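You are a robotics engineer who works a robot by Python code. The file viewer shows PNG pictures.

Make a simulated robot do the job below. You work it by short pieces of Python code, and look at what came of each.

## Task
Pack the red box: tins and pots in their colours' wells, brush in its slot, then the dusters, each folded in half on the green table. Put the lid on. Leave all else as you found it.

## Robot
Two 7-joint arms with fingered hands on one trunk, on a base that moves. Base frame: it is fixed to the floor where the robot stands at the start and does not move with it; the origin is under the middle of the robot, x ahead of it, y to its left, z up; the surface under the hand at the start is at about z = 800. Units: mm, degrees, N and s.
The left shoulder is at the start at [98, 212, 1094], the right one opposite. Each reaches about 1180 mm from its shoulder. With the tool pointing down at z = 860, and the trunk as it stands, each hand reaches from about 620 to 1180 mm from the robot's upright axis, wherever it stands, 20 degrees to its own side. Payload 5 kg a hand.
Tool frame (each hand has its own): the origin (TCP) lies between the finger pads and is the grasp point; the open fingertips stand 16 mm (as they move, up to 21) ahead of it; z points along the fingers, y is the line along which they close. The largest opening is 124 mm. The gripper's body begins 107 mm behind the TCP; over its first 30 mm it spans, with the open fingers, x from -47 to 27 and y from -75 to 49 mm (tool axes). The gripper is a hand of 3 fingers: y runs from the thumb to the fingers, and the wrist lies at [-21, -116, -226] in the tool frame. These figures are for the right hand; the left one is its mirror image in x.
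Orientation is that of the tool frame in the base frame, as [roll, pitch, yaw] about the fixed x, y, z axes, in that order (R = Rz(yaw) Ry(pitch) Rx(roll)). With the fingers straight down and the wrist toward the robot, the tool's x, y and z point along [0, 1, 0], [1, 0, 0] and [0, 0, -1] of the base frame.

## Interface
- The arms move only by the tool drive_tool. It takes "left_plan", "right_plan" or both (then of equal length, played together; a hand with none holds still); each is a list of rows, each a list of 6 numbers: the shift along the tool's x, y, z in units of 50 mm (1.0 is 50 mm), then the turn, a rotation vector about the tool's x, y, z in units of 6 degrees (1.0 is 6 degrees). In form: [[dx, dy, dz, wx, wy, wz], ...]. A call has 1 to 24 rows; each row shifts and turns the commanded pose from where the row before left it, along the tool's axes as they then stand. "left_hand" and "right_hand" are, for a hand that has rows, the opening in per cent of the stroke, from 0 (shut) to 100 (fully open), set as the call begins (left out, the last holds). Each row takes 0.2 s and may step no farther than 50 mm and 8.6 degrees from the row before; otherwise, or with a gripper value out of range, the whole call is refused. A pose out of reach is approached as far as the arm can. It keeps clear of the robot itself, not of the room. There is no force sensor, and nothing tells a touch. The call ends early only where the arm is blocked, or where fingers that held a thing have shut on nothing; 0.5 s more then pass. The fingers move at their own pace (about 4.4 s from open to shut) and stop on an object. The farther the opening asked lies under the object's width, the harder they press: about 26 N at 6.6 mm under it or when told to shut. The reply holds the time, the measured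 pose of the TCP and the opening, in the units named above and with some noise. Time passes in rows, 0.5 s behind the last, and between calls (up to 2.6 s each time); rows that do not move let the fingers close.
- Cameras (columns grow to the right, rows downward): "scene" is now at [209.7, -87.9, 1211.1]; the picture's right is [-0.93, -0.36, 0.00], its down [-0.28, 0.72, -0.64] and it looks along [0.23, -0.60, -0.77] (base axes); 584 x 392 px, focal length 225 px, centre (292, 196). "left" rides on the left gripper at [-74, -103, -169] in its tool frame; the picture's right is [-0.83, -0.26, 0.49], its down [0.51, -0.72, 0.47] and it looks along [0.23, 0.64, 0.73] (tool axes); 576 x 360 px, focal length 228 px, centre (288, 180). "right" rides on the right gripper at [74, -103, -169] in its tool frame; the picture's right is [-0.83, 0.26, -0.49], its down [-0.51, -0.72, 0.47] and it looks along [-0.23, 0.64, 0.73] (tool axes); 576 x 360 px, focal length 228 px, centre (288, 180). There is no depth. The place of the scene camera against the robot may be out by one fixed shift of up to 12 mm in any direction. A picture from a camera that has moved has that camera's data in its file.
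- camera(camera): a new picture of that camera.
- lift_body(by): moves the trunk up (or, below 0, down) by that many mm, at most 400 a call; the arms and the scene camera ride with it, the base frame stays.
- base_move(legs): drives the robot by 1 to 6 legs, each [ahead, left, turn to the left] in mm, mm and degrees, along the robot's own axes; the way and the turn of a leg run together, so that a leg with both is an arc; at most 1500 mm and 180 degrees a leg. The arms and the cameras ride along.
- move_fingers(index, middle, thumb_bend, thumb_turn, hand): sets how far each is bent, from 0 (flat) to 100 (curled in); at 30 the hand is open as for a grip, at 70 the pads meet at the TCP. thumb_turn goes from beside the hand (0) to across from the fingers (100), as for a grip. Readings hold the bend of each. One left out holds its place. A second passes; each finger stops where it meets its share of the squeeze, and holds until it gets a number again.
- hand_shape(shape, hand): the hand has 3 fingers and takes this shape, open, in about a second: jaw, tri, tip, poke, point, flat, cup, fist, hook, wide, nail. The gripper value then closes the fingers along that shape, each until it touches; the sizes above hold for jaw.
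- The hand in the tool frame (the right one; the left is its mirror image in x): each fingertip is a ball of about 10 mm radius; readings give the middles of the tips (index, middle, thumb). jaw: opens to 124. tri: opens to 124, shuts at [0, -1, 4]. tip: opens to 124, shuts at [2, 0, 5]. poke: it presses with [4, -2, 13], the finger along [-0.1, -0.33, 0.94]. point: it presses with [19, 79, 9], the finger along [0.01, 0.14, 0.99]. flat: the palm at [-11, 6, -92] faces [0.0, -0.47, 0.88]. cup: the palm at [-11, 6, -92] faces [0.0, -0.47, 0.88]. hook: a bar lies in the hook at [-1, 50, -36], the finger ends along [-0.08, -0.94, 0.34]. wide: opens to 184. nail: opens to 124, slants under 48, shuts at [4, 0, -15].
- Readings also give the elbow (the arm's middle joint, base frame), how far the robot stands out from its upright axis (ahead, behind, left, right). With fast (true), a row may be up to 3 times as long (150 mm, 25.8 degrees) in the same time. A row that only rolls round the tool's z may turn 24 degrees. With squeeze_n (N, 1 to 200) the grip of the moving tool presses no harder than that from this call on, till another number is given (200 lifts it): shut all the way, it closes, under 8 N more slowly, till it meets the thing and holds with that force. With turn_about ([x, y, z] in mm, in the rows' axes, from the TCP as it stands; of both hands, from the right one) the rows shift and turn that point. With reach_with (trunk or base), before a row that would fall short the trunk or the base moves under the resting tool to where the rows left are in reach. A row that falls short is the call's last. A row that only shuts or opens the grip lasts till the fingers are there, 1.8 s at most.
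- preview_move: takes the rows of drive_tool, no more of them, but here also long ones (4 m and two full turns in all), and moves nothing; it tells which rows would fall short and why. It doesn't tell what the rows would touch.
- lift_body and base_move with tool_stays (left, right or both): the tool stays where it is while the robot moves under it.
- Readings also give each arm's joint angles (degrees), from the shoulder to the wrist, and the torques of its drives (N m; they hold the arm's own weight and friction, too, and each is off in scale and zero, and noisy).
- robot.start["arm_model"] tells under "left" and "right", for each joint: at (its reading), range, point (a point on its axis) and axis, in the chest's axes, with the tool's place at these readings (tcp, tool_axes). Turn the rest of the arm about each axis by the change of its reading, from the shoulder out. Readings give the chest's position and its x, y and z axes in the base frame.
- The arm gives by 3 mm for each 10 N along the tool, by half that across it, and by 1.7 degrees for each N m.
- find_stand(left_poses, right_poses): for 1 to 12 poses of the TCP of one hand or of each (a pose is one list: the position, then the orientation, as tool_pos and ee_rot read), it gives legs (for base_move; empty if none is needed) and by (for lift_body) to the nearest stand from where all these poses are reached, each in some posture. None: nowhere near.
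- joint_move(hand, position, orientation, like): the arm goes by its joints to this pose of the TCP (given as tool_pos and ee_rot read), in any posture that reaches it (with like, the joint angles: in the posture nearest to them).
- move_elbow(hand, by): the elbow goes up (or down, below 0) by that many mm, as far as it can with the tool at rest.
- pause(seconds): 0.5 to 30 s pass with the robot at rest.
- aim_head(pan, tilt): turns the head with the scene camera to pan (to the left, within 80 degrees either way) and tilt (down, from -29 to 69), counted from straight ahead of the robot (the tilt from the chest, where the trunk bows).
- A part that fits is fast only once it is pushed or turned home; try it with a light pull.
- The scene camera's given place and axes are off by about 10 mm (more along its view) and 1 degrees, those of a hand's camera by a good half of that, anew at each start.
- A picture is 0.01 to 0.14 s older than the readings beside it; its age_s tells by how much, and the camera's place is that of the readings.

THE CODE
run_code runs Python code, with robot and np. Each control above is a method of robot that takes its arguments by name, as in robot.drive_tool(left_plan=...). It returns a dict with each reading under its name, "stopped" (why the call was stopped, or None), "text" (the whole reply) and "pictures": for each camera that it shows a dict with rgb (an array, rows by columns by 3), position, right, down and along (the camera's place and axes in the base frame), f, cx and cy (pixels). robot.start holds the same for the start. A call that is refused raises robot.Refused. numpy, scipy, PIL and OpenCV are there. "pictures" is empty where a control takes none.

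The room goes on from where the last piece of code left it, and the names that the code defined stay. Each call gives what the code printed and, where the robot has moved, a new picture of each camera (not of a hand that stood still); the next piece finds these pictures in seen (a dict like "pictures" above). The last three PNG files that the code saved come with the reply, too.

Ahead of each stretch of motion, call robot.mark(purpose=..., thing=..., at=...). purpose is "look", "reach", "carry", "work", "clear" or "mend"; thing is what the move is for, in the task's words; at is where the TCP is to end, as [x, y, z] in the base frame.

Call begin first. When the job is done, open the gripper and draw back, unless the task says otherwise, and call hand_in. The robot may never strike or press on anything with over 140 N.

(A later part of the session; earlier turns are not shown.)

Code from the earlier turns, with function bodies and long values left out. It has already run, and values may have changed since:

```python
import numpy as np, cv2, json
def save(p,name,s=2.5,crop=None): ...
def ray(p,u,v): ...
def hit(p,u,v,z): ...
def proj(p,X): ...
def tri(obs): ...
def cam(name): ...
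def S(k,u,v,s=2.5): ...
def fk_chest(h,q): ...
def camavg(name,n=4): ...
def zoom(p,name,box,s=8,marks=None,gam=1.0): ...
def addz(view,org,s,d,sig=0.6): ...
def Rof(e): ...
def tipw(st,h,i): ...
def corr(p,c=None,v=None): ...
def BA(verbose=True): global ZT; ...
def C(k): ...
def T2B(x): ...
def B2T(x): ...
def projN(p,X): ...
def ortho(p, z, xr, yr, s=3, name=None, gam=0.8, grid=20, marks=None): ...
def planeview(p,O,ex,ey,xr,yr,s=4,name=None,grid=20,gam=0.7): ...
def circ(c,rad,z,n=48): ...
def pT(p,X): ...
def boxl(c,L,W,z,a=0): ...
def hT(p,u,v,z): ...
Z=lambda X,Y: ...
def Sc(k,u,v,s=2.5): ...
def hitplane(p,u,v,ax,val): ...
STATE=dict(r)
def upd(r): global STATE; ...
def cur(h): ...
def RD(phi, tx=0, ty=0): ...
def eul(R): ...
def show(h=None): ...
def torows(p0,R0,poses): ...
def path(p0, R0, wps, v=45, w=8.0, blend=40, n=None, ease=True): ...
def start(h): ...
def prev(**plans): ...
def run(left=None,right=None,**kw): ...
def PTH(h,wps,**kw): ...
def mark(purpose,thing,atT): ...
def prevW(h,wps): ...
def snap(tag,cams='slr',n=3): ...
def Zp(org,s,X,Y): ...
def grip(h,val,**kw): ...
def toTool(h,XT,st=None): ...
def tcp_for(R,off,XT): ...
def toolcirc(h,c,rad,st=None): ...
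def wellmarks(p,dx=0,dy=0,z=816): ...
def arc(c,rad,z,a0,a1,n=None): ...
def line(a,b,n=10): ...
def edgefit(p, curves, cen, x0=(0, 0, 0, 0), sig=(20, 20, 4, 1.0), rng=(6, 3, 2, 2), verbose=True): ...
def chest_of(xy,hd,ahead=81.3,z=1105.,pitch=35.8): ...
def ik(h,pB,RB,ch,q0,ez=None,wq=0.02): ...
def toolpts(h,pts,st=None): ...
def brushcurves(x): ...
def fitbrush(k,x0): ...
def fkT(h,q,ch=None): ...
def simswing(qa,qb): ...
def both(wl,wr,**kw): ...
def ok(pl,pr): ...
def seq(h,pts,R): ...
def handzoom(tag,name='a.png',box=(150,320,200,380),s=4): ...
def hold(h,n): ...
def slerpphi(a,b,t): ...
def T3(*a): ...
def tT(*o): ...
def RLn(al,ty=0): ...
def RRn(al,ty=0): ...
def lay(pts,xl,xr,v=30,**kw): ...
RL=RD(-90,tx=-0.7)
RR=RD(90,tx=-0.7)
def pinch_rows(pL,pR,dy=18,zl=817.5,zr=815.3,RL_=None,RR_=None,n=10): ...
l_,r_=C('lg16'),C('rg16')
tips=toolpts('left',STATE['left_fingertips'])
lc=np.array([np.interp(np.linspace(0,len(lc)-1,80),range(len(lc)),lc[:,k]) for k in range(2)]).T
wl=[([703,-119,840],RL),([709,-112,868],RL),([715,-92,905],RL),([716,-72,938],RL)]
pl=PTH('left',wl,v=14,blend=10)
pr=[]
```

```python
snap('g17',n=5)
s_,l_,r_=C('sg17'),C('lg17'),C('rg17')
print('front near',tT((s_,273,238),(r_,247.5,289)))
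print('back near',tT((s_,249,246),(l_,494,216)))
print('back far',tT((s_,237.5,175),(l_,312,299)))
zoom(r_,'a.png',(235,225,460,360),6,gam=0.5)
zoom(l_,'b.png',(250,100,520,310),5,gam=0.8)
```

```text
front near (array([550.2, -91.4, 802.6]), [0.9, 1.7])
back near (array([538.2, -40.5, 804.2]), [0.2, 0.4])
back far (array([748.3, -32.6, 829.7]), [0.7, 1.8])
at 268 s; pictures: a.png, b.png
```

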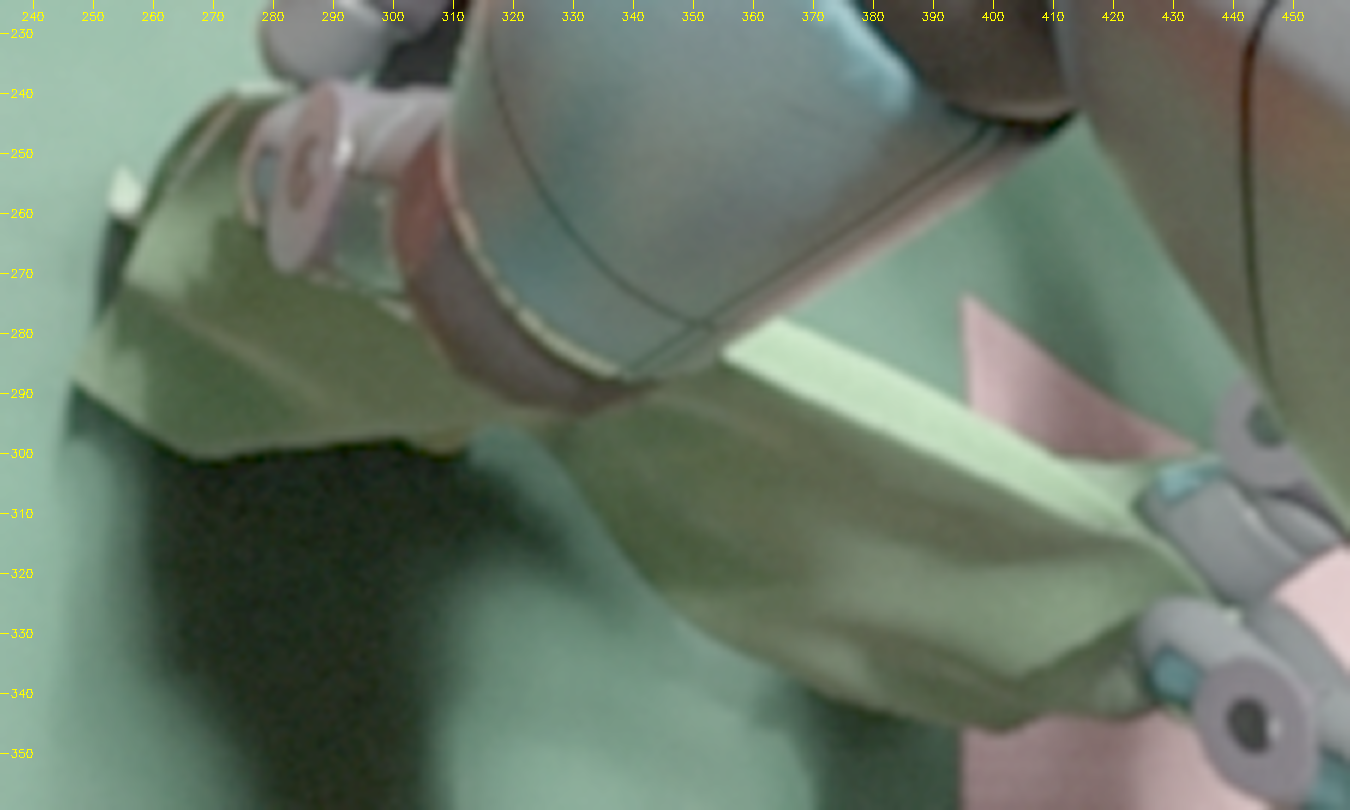

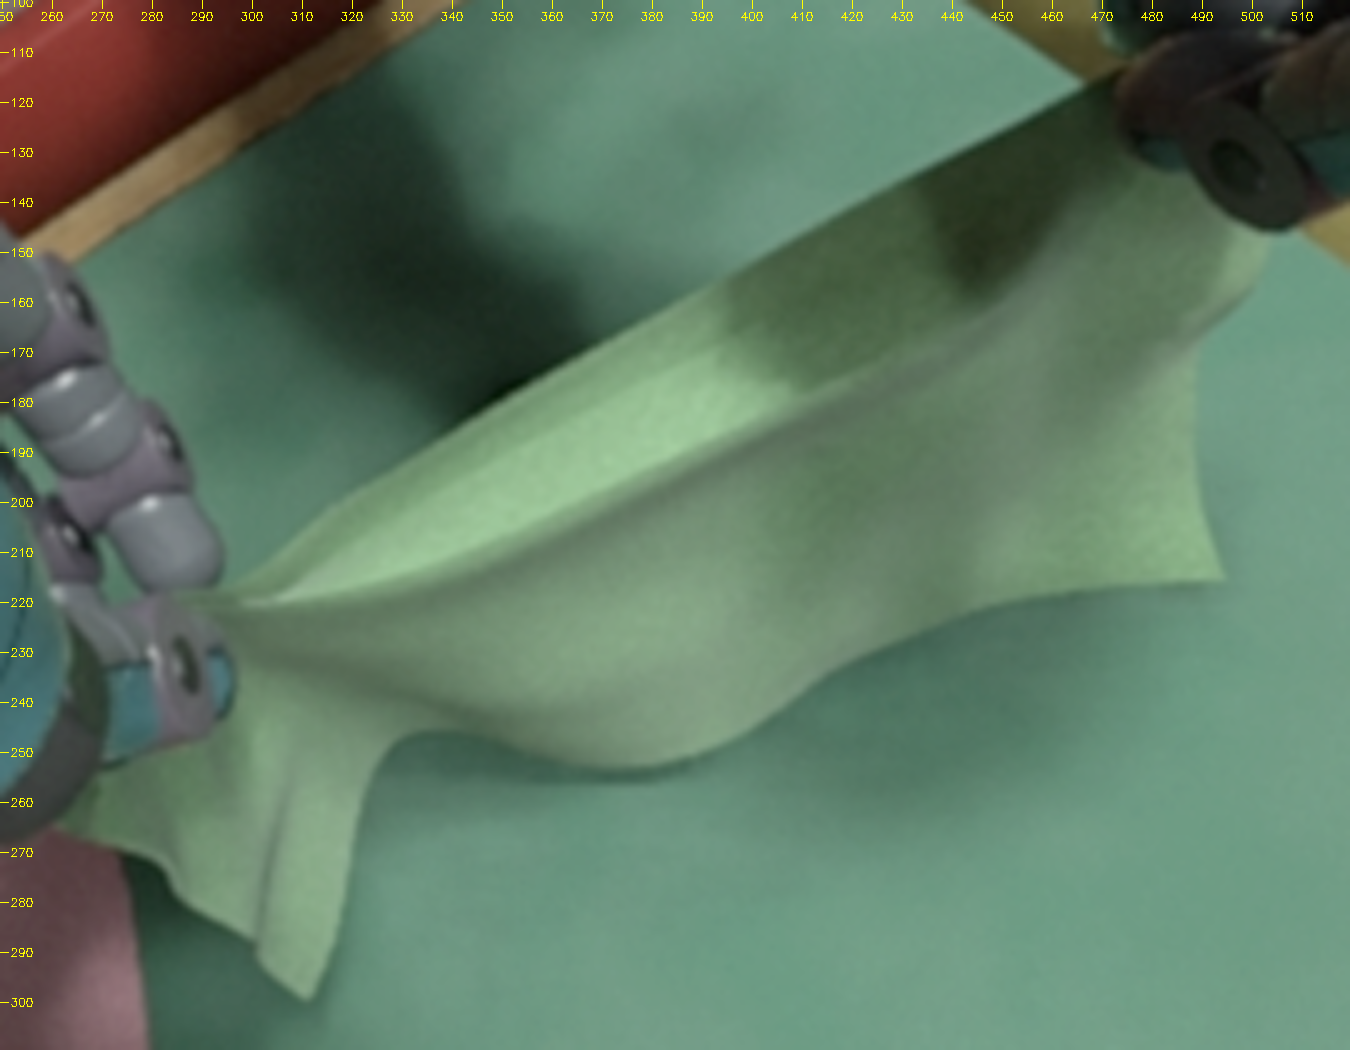

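```python
pts=[(-74,950,1),(-100,930,7),(-145,886,20),(-188,852,30),(-212,841,32)]
wl=[([717,y-3,z],RLn(a)) for y,z,a in pts]; wr=[([531,y+2,z-1],RRn(a)) for y,z,a in pts]
pl,pr=both(wl,wr,v=20,blend=18)
print(len(pl))
if ok(pl,pr):
    mark('work','green duster',[717,-215,841])
    r=run(left=pl,right=pr)
    show(); print(STATE['left_fingertips'],STATE['right_fingertips'])
    snap('g18'); handzoom('g18','a.png',box=(60,360,200,576),s=2)
    ortho(C('sg18'),803,(470,820),(-280,40),2.5,'b.png')
```

```text
11
left T [ 716.9 -213.8  840.7] phi -89.7 z [0.002, 0.527, -0.85] w 2.9 q [117.0, 20.9, -77.0, 87.1, 81.8, -94.1, -9.8] elbowT [ 626.   189.8 1028. ]
right T [ 530.5 -209.   840.5] phi 90.0 z [-0.002, 0.53, -0.848] w 0.9 q [93.7, 56.8, -65.3, 113.8, 135.1, -57.5, -70.4] elbowT [ 180.  -666.5  950.1]
t 270.2 stopped None chest [73.7, -35.5, 1103.0]
[[-9.8, 14.3, 3.5], [14.8, 5.1, 4.9], [-2.2, -6.1, 1.9]] [[5.4, 0.5, 3.6], [-14.4, -2.8, 1.9], [-1.7, -18.7, 1.7]]
at 270 s; pictures: scene, right, left, a.png, b.png
```

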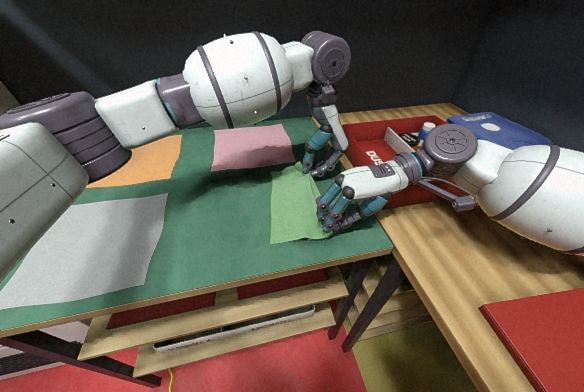

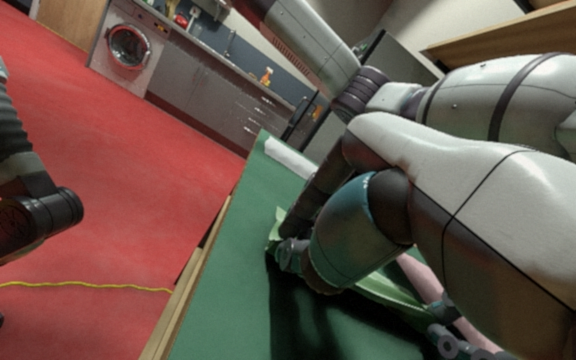

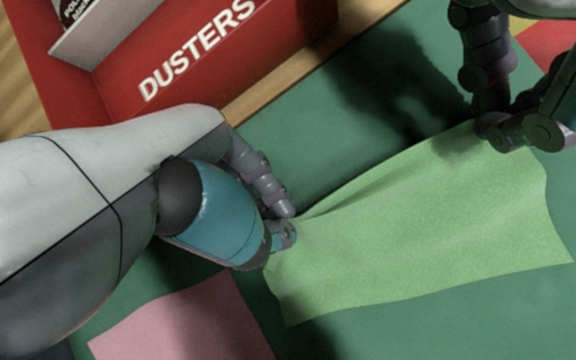

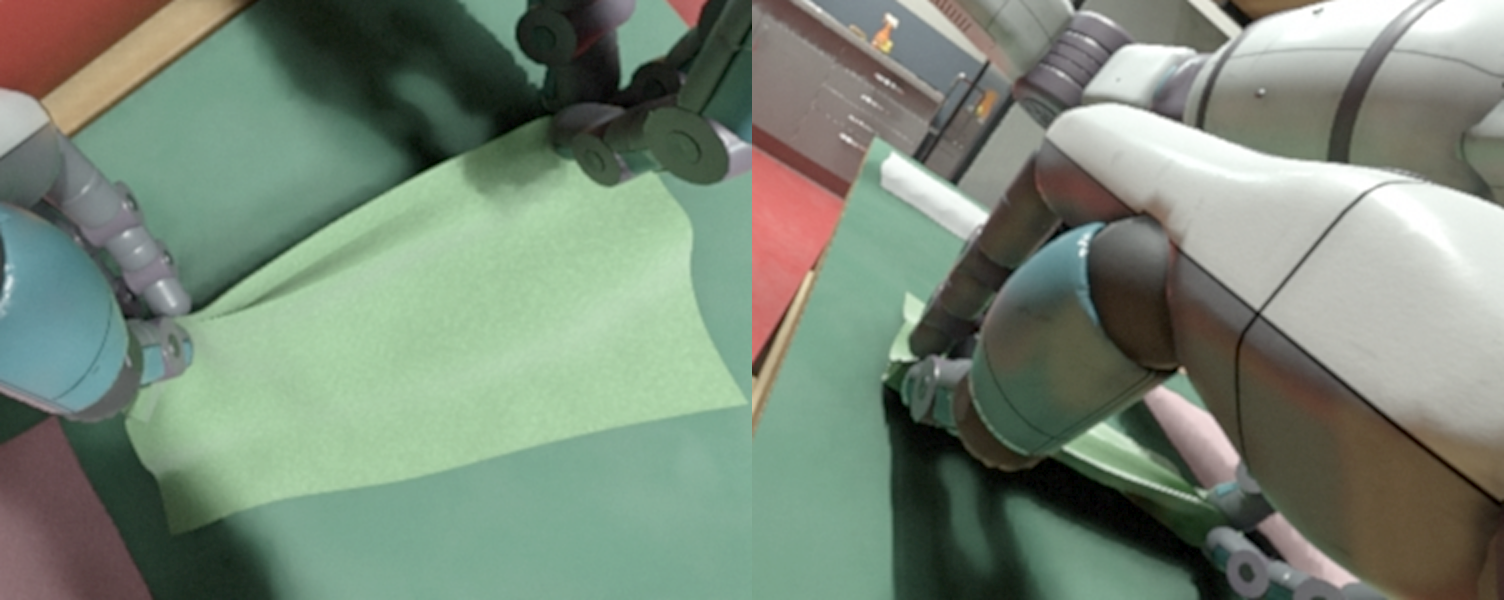

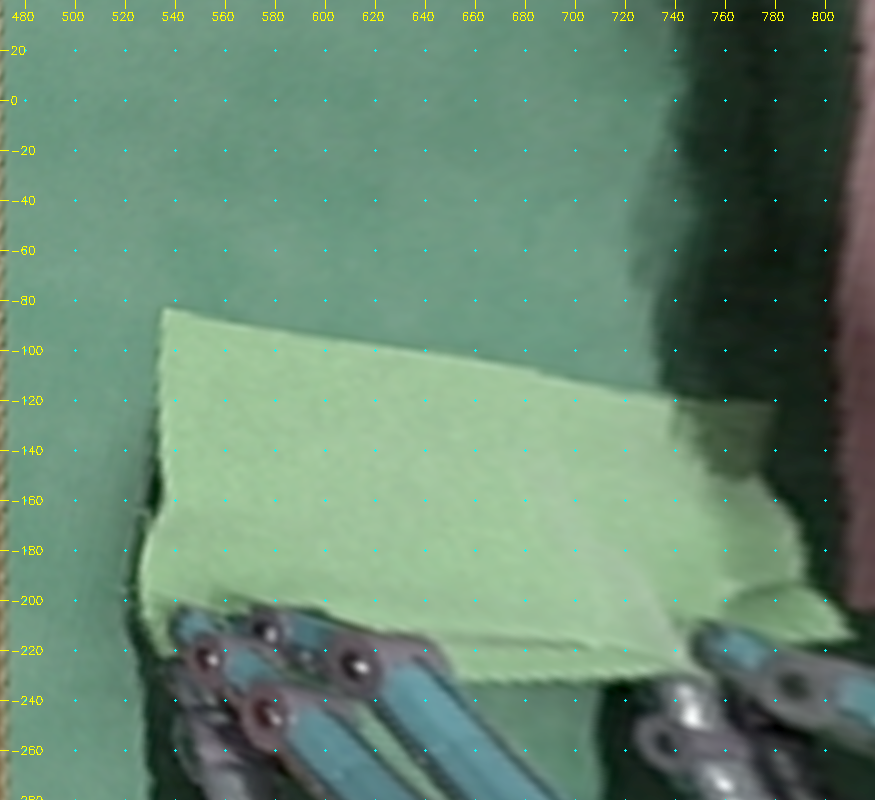

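```python
pts=[(-214,839,32),(-217,840,32),(-221,843,31),(-226,847,29),(-230,853,25),(-232,862,19),(-230,874,12),(-226,884,6)]
pl=[(T2B([717,y-3,z]),RLn(a)) for y,z,a in pts]; pr=[(T2B([531,y+2,z-1]),RRn(a)) for y,z,a in pts]
mark('clear','green duster',[717,-229,884])
r=run(left=pl,right=pr,left_hand=32,right_hand=32)
show(); print(STATE['left_fingertips'],STATE['right_fingertips'])
snap('g19',n=5)
ortho(C('sg19'),803,(490,820),(-280,-50),3,'a.png')
zoom(C('lg19'),'b.png',(240,130,576,360),4,gam=0.9)
zoom(C('rg19'),'c.png',(220,170,460,360),5,gam=0.6)
```

```text
left T [ 716.6 -228.   884.8] phi -90.0 z [0.005, 0.099, -0.995] w 38.9 q [110.9, 30.1, -65.8, 96.7, 84.9, -77.0, -12.3] elbowT [610.9 270.4 994. ]
right T [ 530.6 -222.6  883.2] phi 90.0 z [0.002, 0.098, -0.995] w 41.2 q [112.8, 53.7, -73.5, 119.0, 115.1, -67.1, -45.3] elbowT [ 235.1 -663.5 1031. ]
t 272.2 stopped None chest [73.7, -35.2, 1103.1]
[[-9.7, 28.9, 4.6], [15.5, 30.2, 5.6], [0.6, -29.5, 2.9]] [[8.8, 30.4, 4.3], [-16.8, 30.0, 5.1], [0.3, -30.6, 3.2]]
at 272 s; pictures: scene, right, left, a.png, b.png, c.png
```

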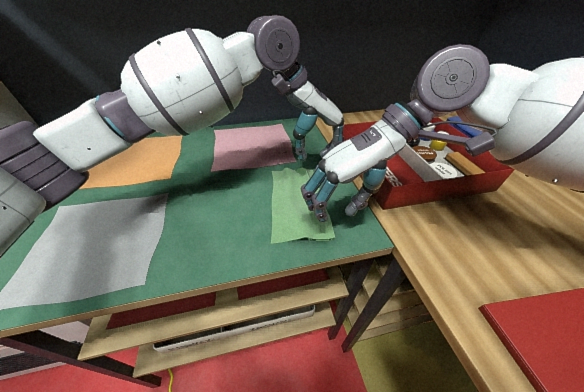

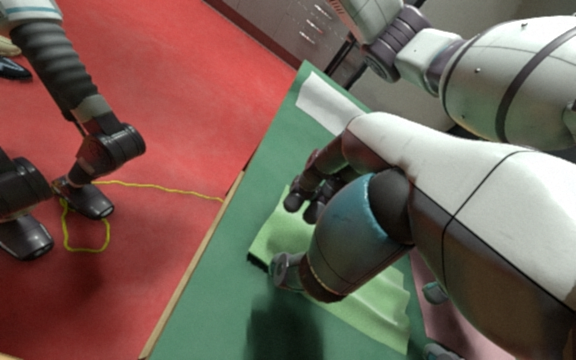

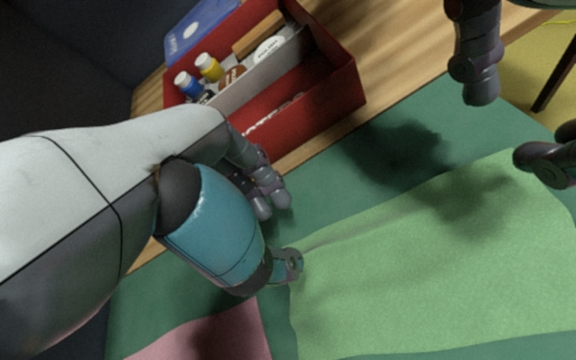

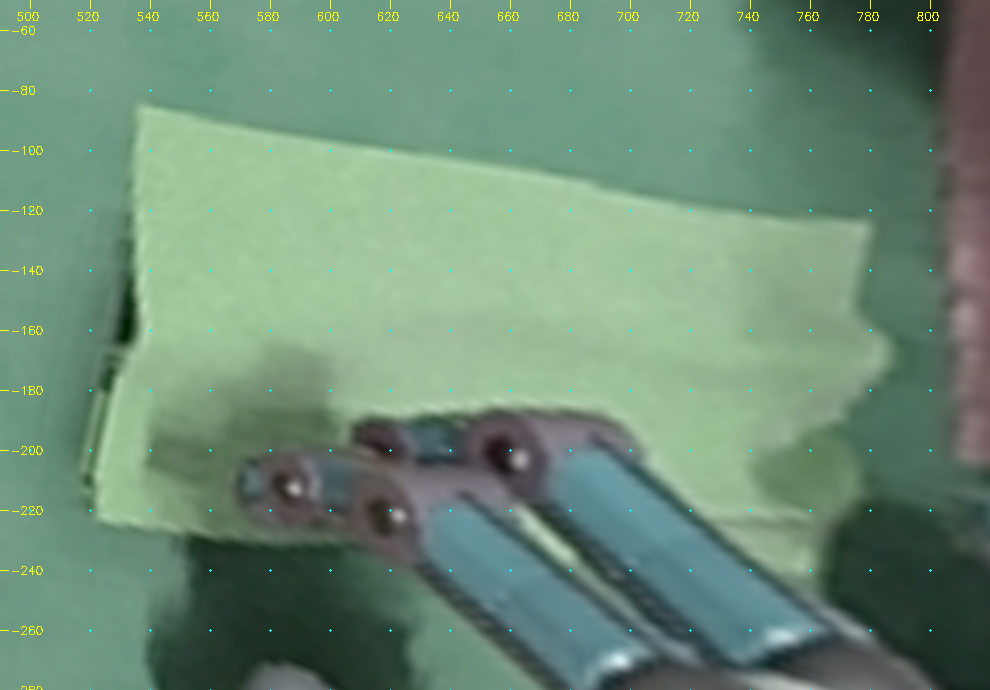

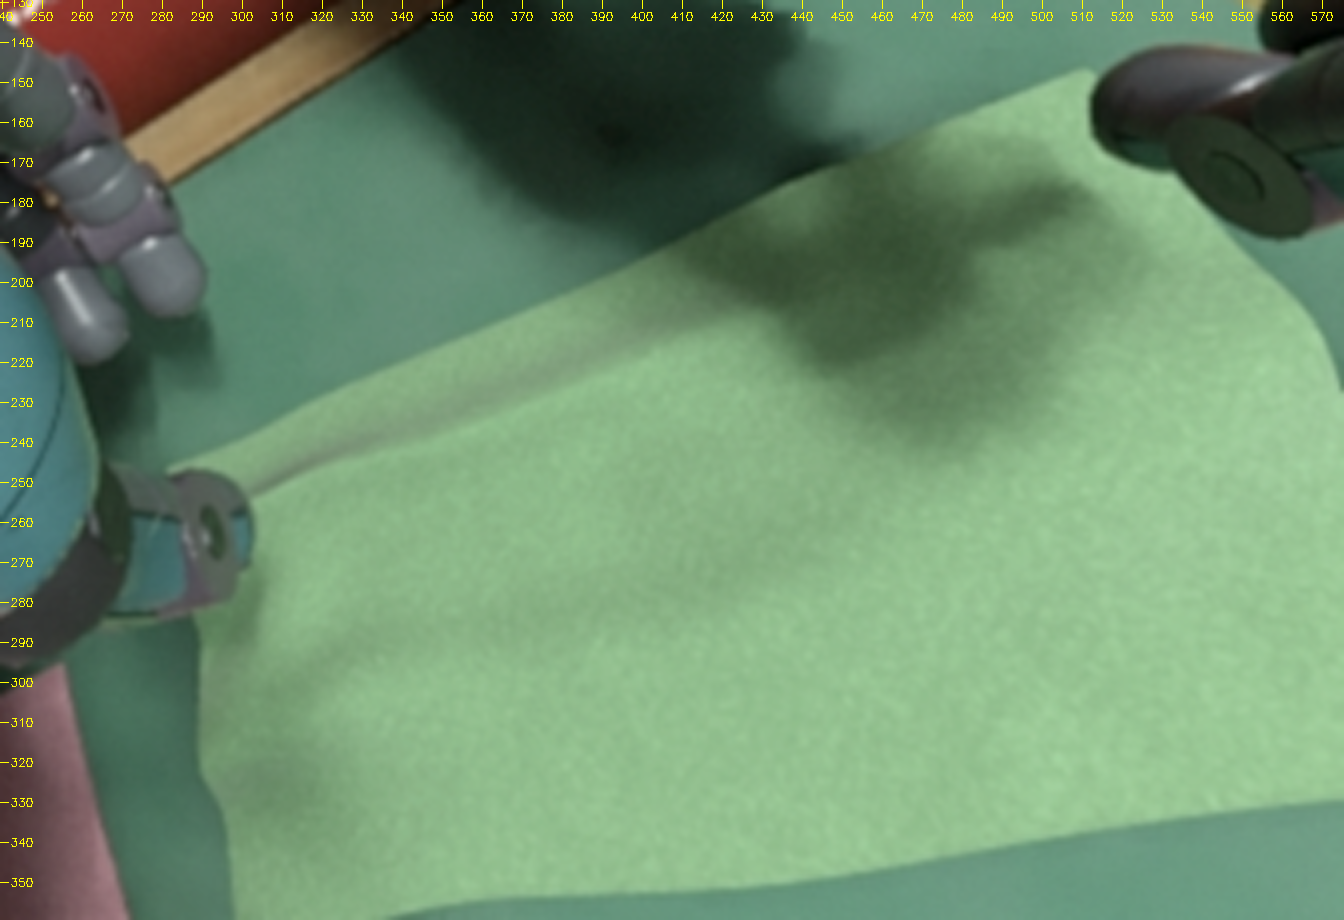

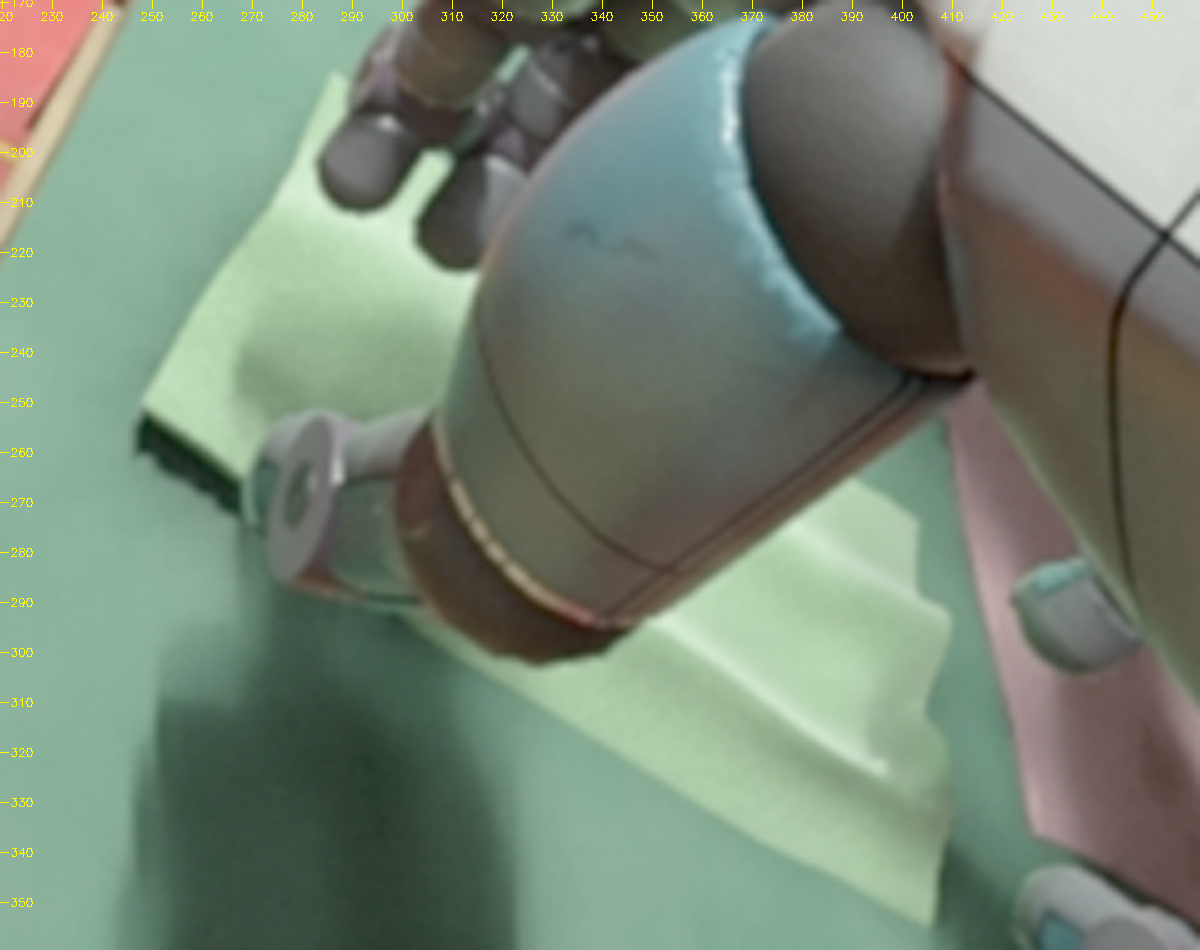

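```python
snap('g19',cams='s',n=12)
zoom(C('sg19'),'a.png',(265,205,345,255),16,gam=0.7)
zoom(C('sg18'),'b.png',(265,205,345,255),16,gam=0.7)
```

```text
at 272 s; pictures: a.png, b.png
```

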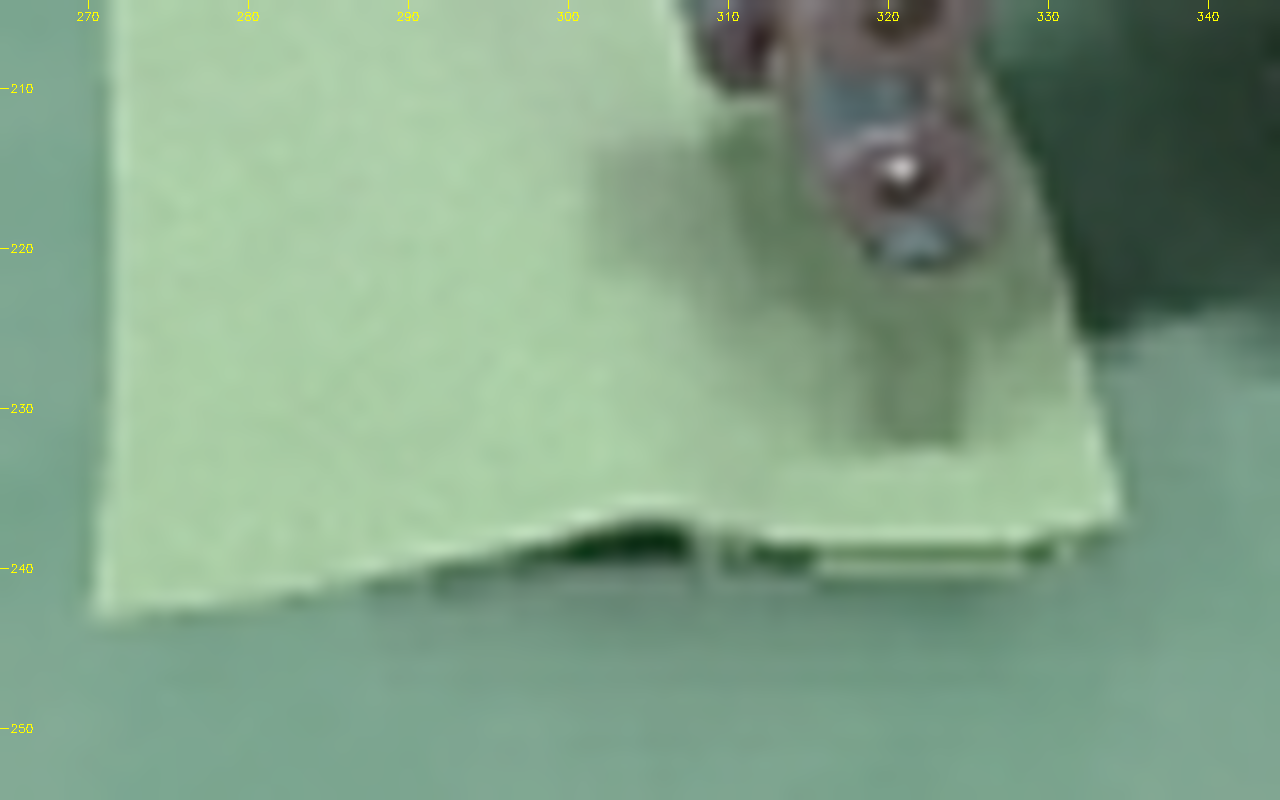

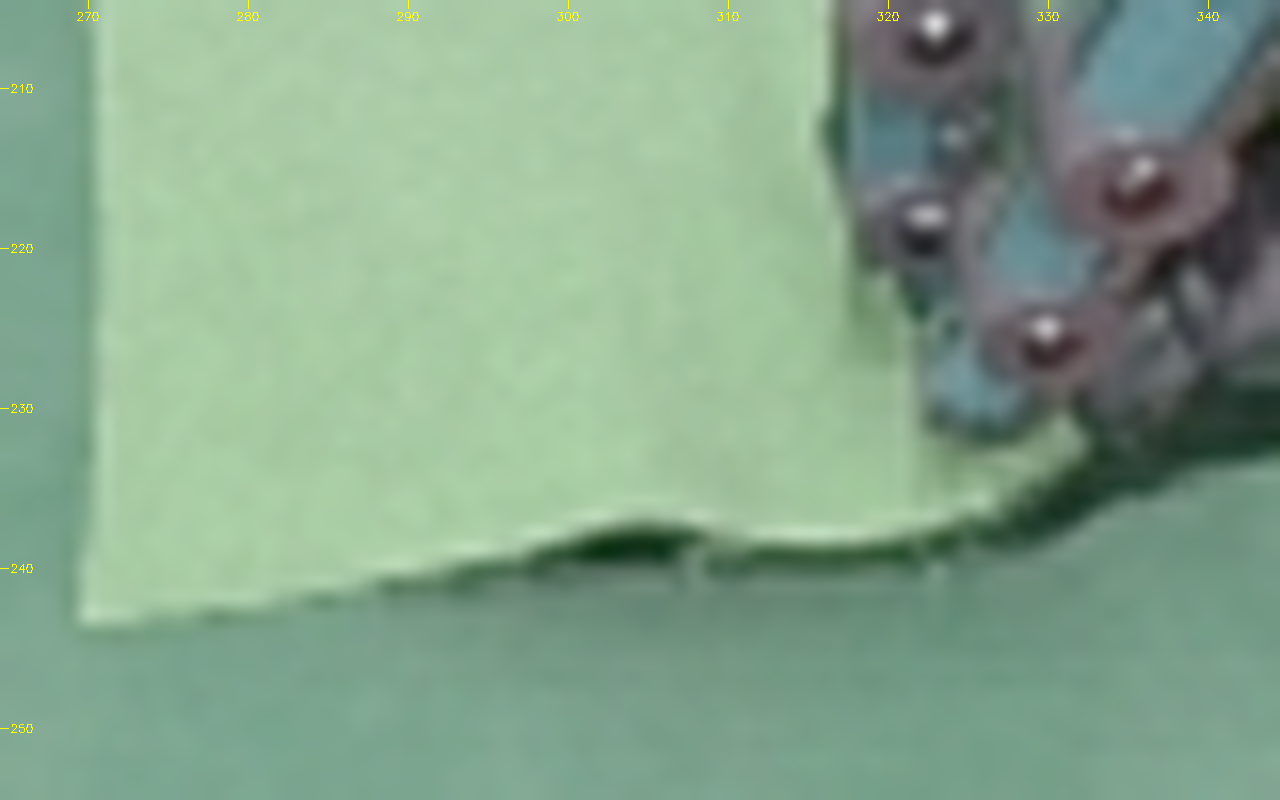

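```python
ortho(C('lg19'),806,(490,820),(-290,-80),3,'a.png',gam=1.0)
ortho(C('rg19'),806,(490,820),(-290,-80),3,'b.png',gam=0.7)
```

```text
at 272 s; pictures: a.png, b.png
```

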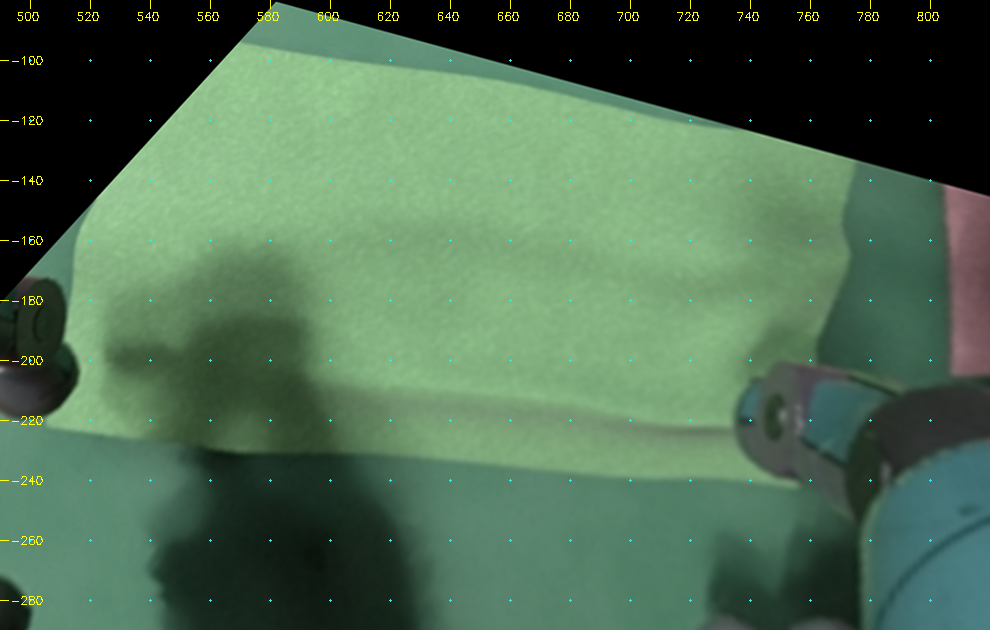

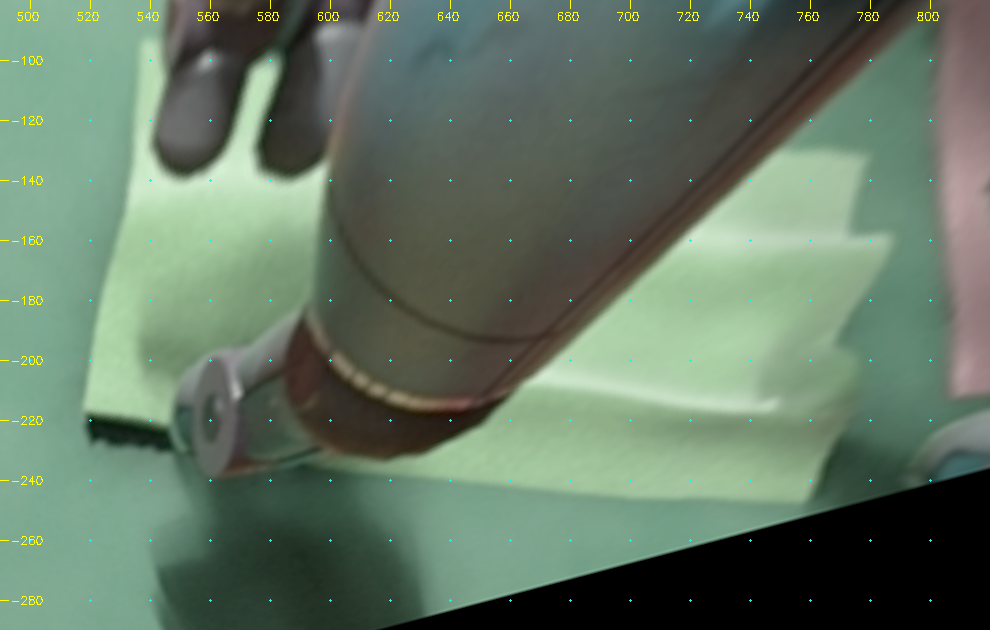

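```python
RLc=RD(-92,tx=-1.2); RRc=RD(88,tx=-2.5)
pL=[726,-220.5]; pR=[542,-207.5]; zl,zr=817.3,814.8
pl,pr=both([([*pL,840],RLc),([*pL,zl],RLc)],[([*pR,840],RRc),([*pR,zr],RRc)],v=20,blend=10)
mark('mend','green duster',[*pL,zl])
r=run(left=pl,right=pr); show()
print(STATE['left_fingertips'],STATE['right_fingertips'])
snap('g20')
def close_rows(p,R,z,dy,n=7,extra=3,dx=0):
    t=list(np.arange(1,n+1)/n)+[1]*extra
    return [(T2B([p[0]+dx*a,p[1]+dy*a,z]),R) for a in t]
r=run(left=close_rows(pL,RLc,zl,-19),right=close_rows(pR,RRc,zr,-19),left_hand=0,right_hand=0,squeeze_n=20)
show(); print(STATE['left_fingertips'],STATE['right_fingertips'])
snap('g21',n=5); handzoom('g20','a.png',box=(150,330,220,400),s=4); handzoom('g21','b.png',box=(150,330,220,400),s=4)
ortho(C('sg21'),803,(490,820),(-290,-50),3,'c.png')
```

```text
left T [ 725.2 -219.2  821.5] phi -91.9 z [0.001, -0.019, -1.0] w 38.9 q [103.5, 33.4, -64.7, 97.1, 85.1, -68.0, -19.9] elbowT [591.  301.1 946.8]
right T [ 541.4 -207.2  819.1] phi 88.2 z [0.001, 0.038, -0.999] w 41.8 q [110.5, 50.8, -78.1, 118.3, 106.8, -63.8, -42.5] elbowT [ 253.4 -651.  1011.1]
t 273.7 stopped None chest [72.5, -35.0, 1103.0]
[[-9.7, 28.9, 4.6], [15.5, 30.2, 5.6], [0.6, -29.5, 2.9]] [[8.8, 30.4, 4.3], [-16.8, 30.0, 5.1], [0.3, -30.6, 3.2]]
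left T [ 724.2 -237.7  820.4] phi -91.9 z [-0.001, -0.021, -1.0] w 0.0 q [103.8, 31.3, -65.0, 95.7, 84.3, -68.0, -19.3] elbowT [595.2 284.8 945. ]
right T [ 541.1 -224.9  819.9] phi 88.2 z [0.005, 0.04, -0.999] w 0.0 q [109.9, 52.5, -77.3, 117.9, 107.9, -64.7, -44.7] elbowT [ 240.1 -657.5 1011. ]
t 276.2 stopped None chest [72.4, -34.7, 1102.9]
[[-7.8, -2.1, 2.9], [14.1, -2.8, 2.0], [1.0, -18.9, 2.5]] [[9.4, 9.7, 6.3], [-15.6, 5.7, 5.8], [1.7, -11.2, 4.9]]
at 277 s; pictures: scene, right, left, a.png, b.png, c.png
```

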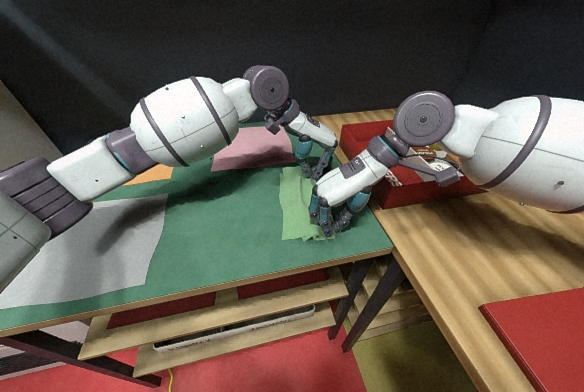

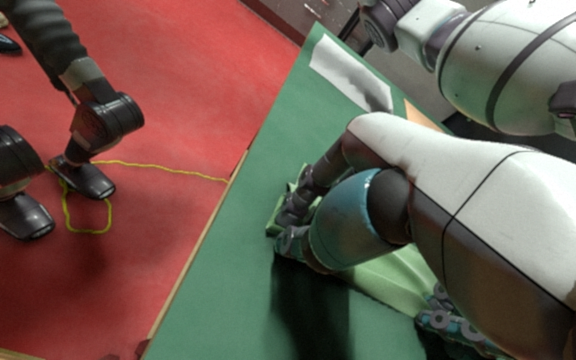

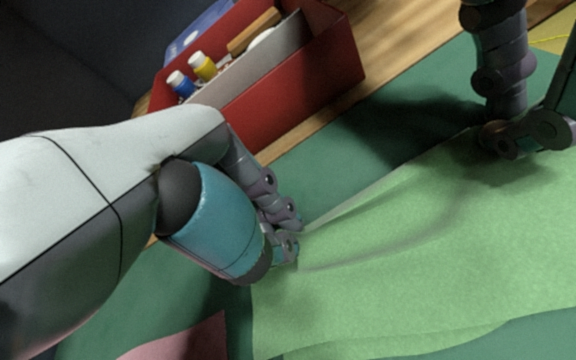

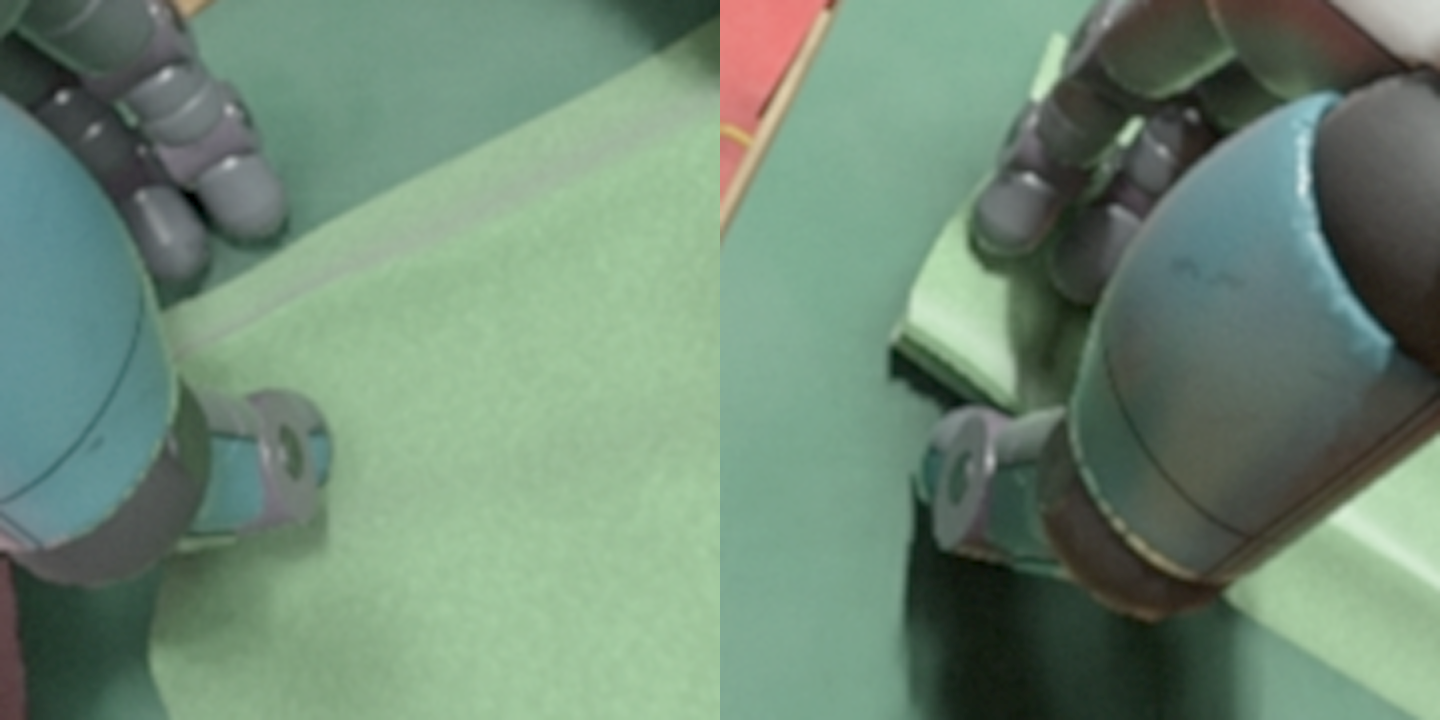

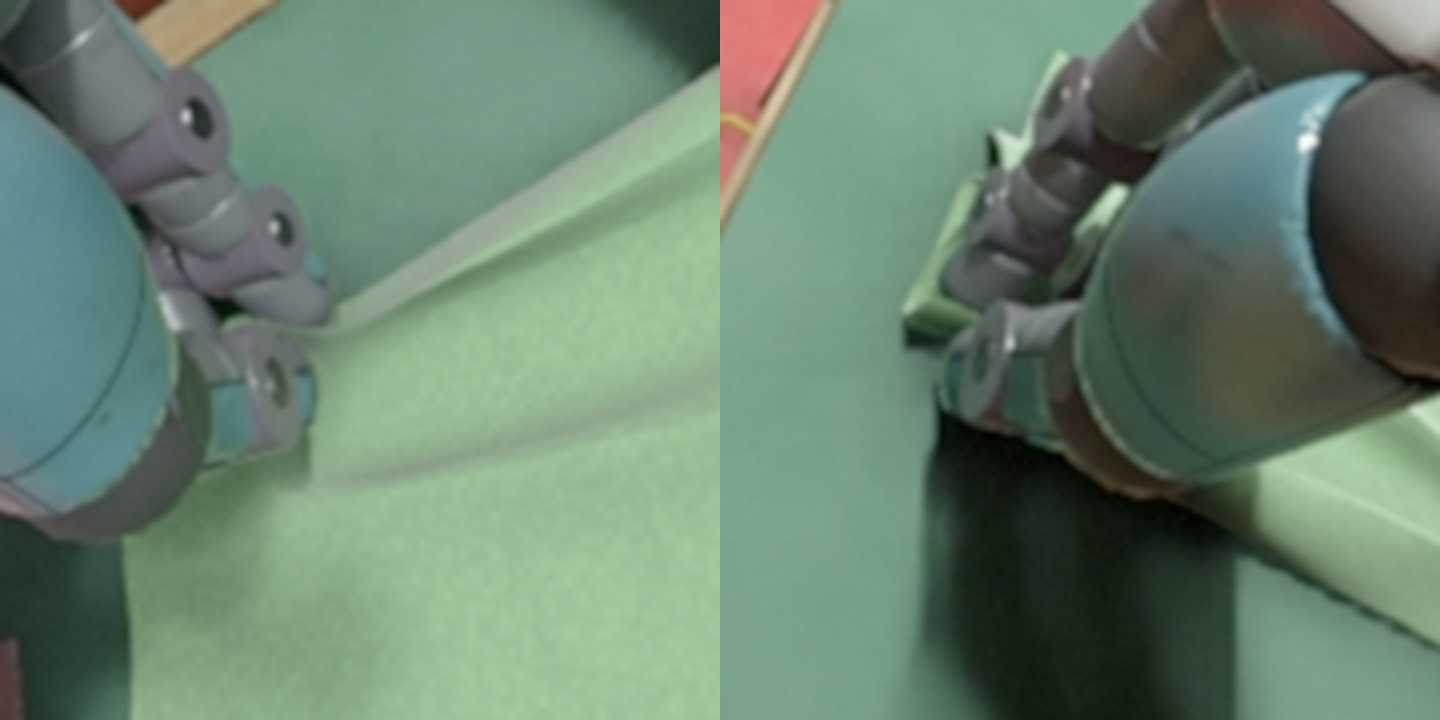

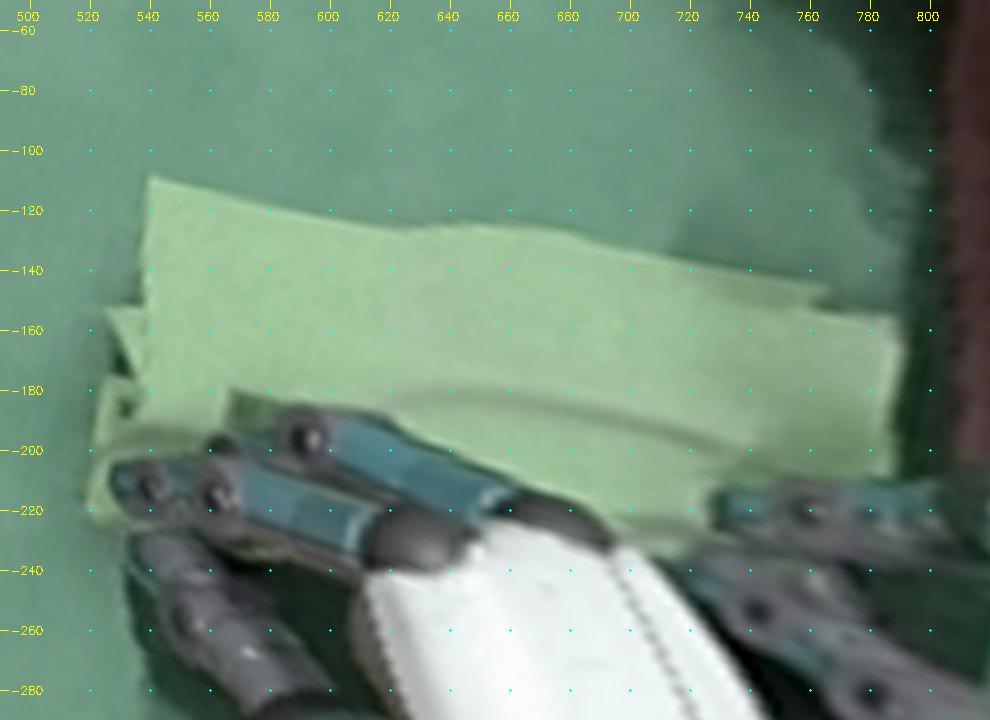

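```python
pl=seq('left',[[724.5,-238,z] for z in (820,823,829,838,850)],RLc); pr=seq('right',[[541.5,-226,z] for z in (818,821,828,837,849)],RRc)
mark('mend','green duster',[724.5,-238,850])
r=run(left=pl,right=pr)
show(); print(STATE['left_fingertips'],STATE['right_fingertips'])
snap('g22',n=4); handzoom('g22','b.png',box=(150,330,220,400),s=4)
zoom(C('sg22'),'a.png',(265,150,375,255),9,gam=0.7)
```

```text
left T [ 723.4 -237.1  849.8] phi -91.8 z [-0.002, -0.021, -1.0] w 0.0 q [105.5, 31.3, -63.8, 96.4, 85.4, -69.9, -18.1] elbowT [599.7 283.3 958.1]
right T [ 541.5 -225.2  849.5] phi 88.2 z [0.003, 0.042, -0.999] w 0.0 q [112.2, 52.5, -76.2, 118.2, 110.0, -66.3, -43.4] elbowT [ 243.5 -658.8 1023.9]
t 278.3 stopped None chest [73.6, -35.6, 1102.9]
[[-11.7, -2.3, 4.1], [14.1, -2.8, 2.0], [-0.3, -17.6, 2.4]] [[6.8, 9.2, 5.8], [-15.7, 3.0, 5.4], [0.6, -10.0, 3.6]]
at 280 s; pictures: scene, right, left, b.png, a.png
```

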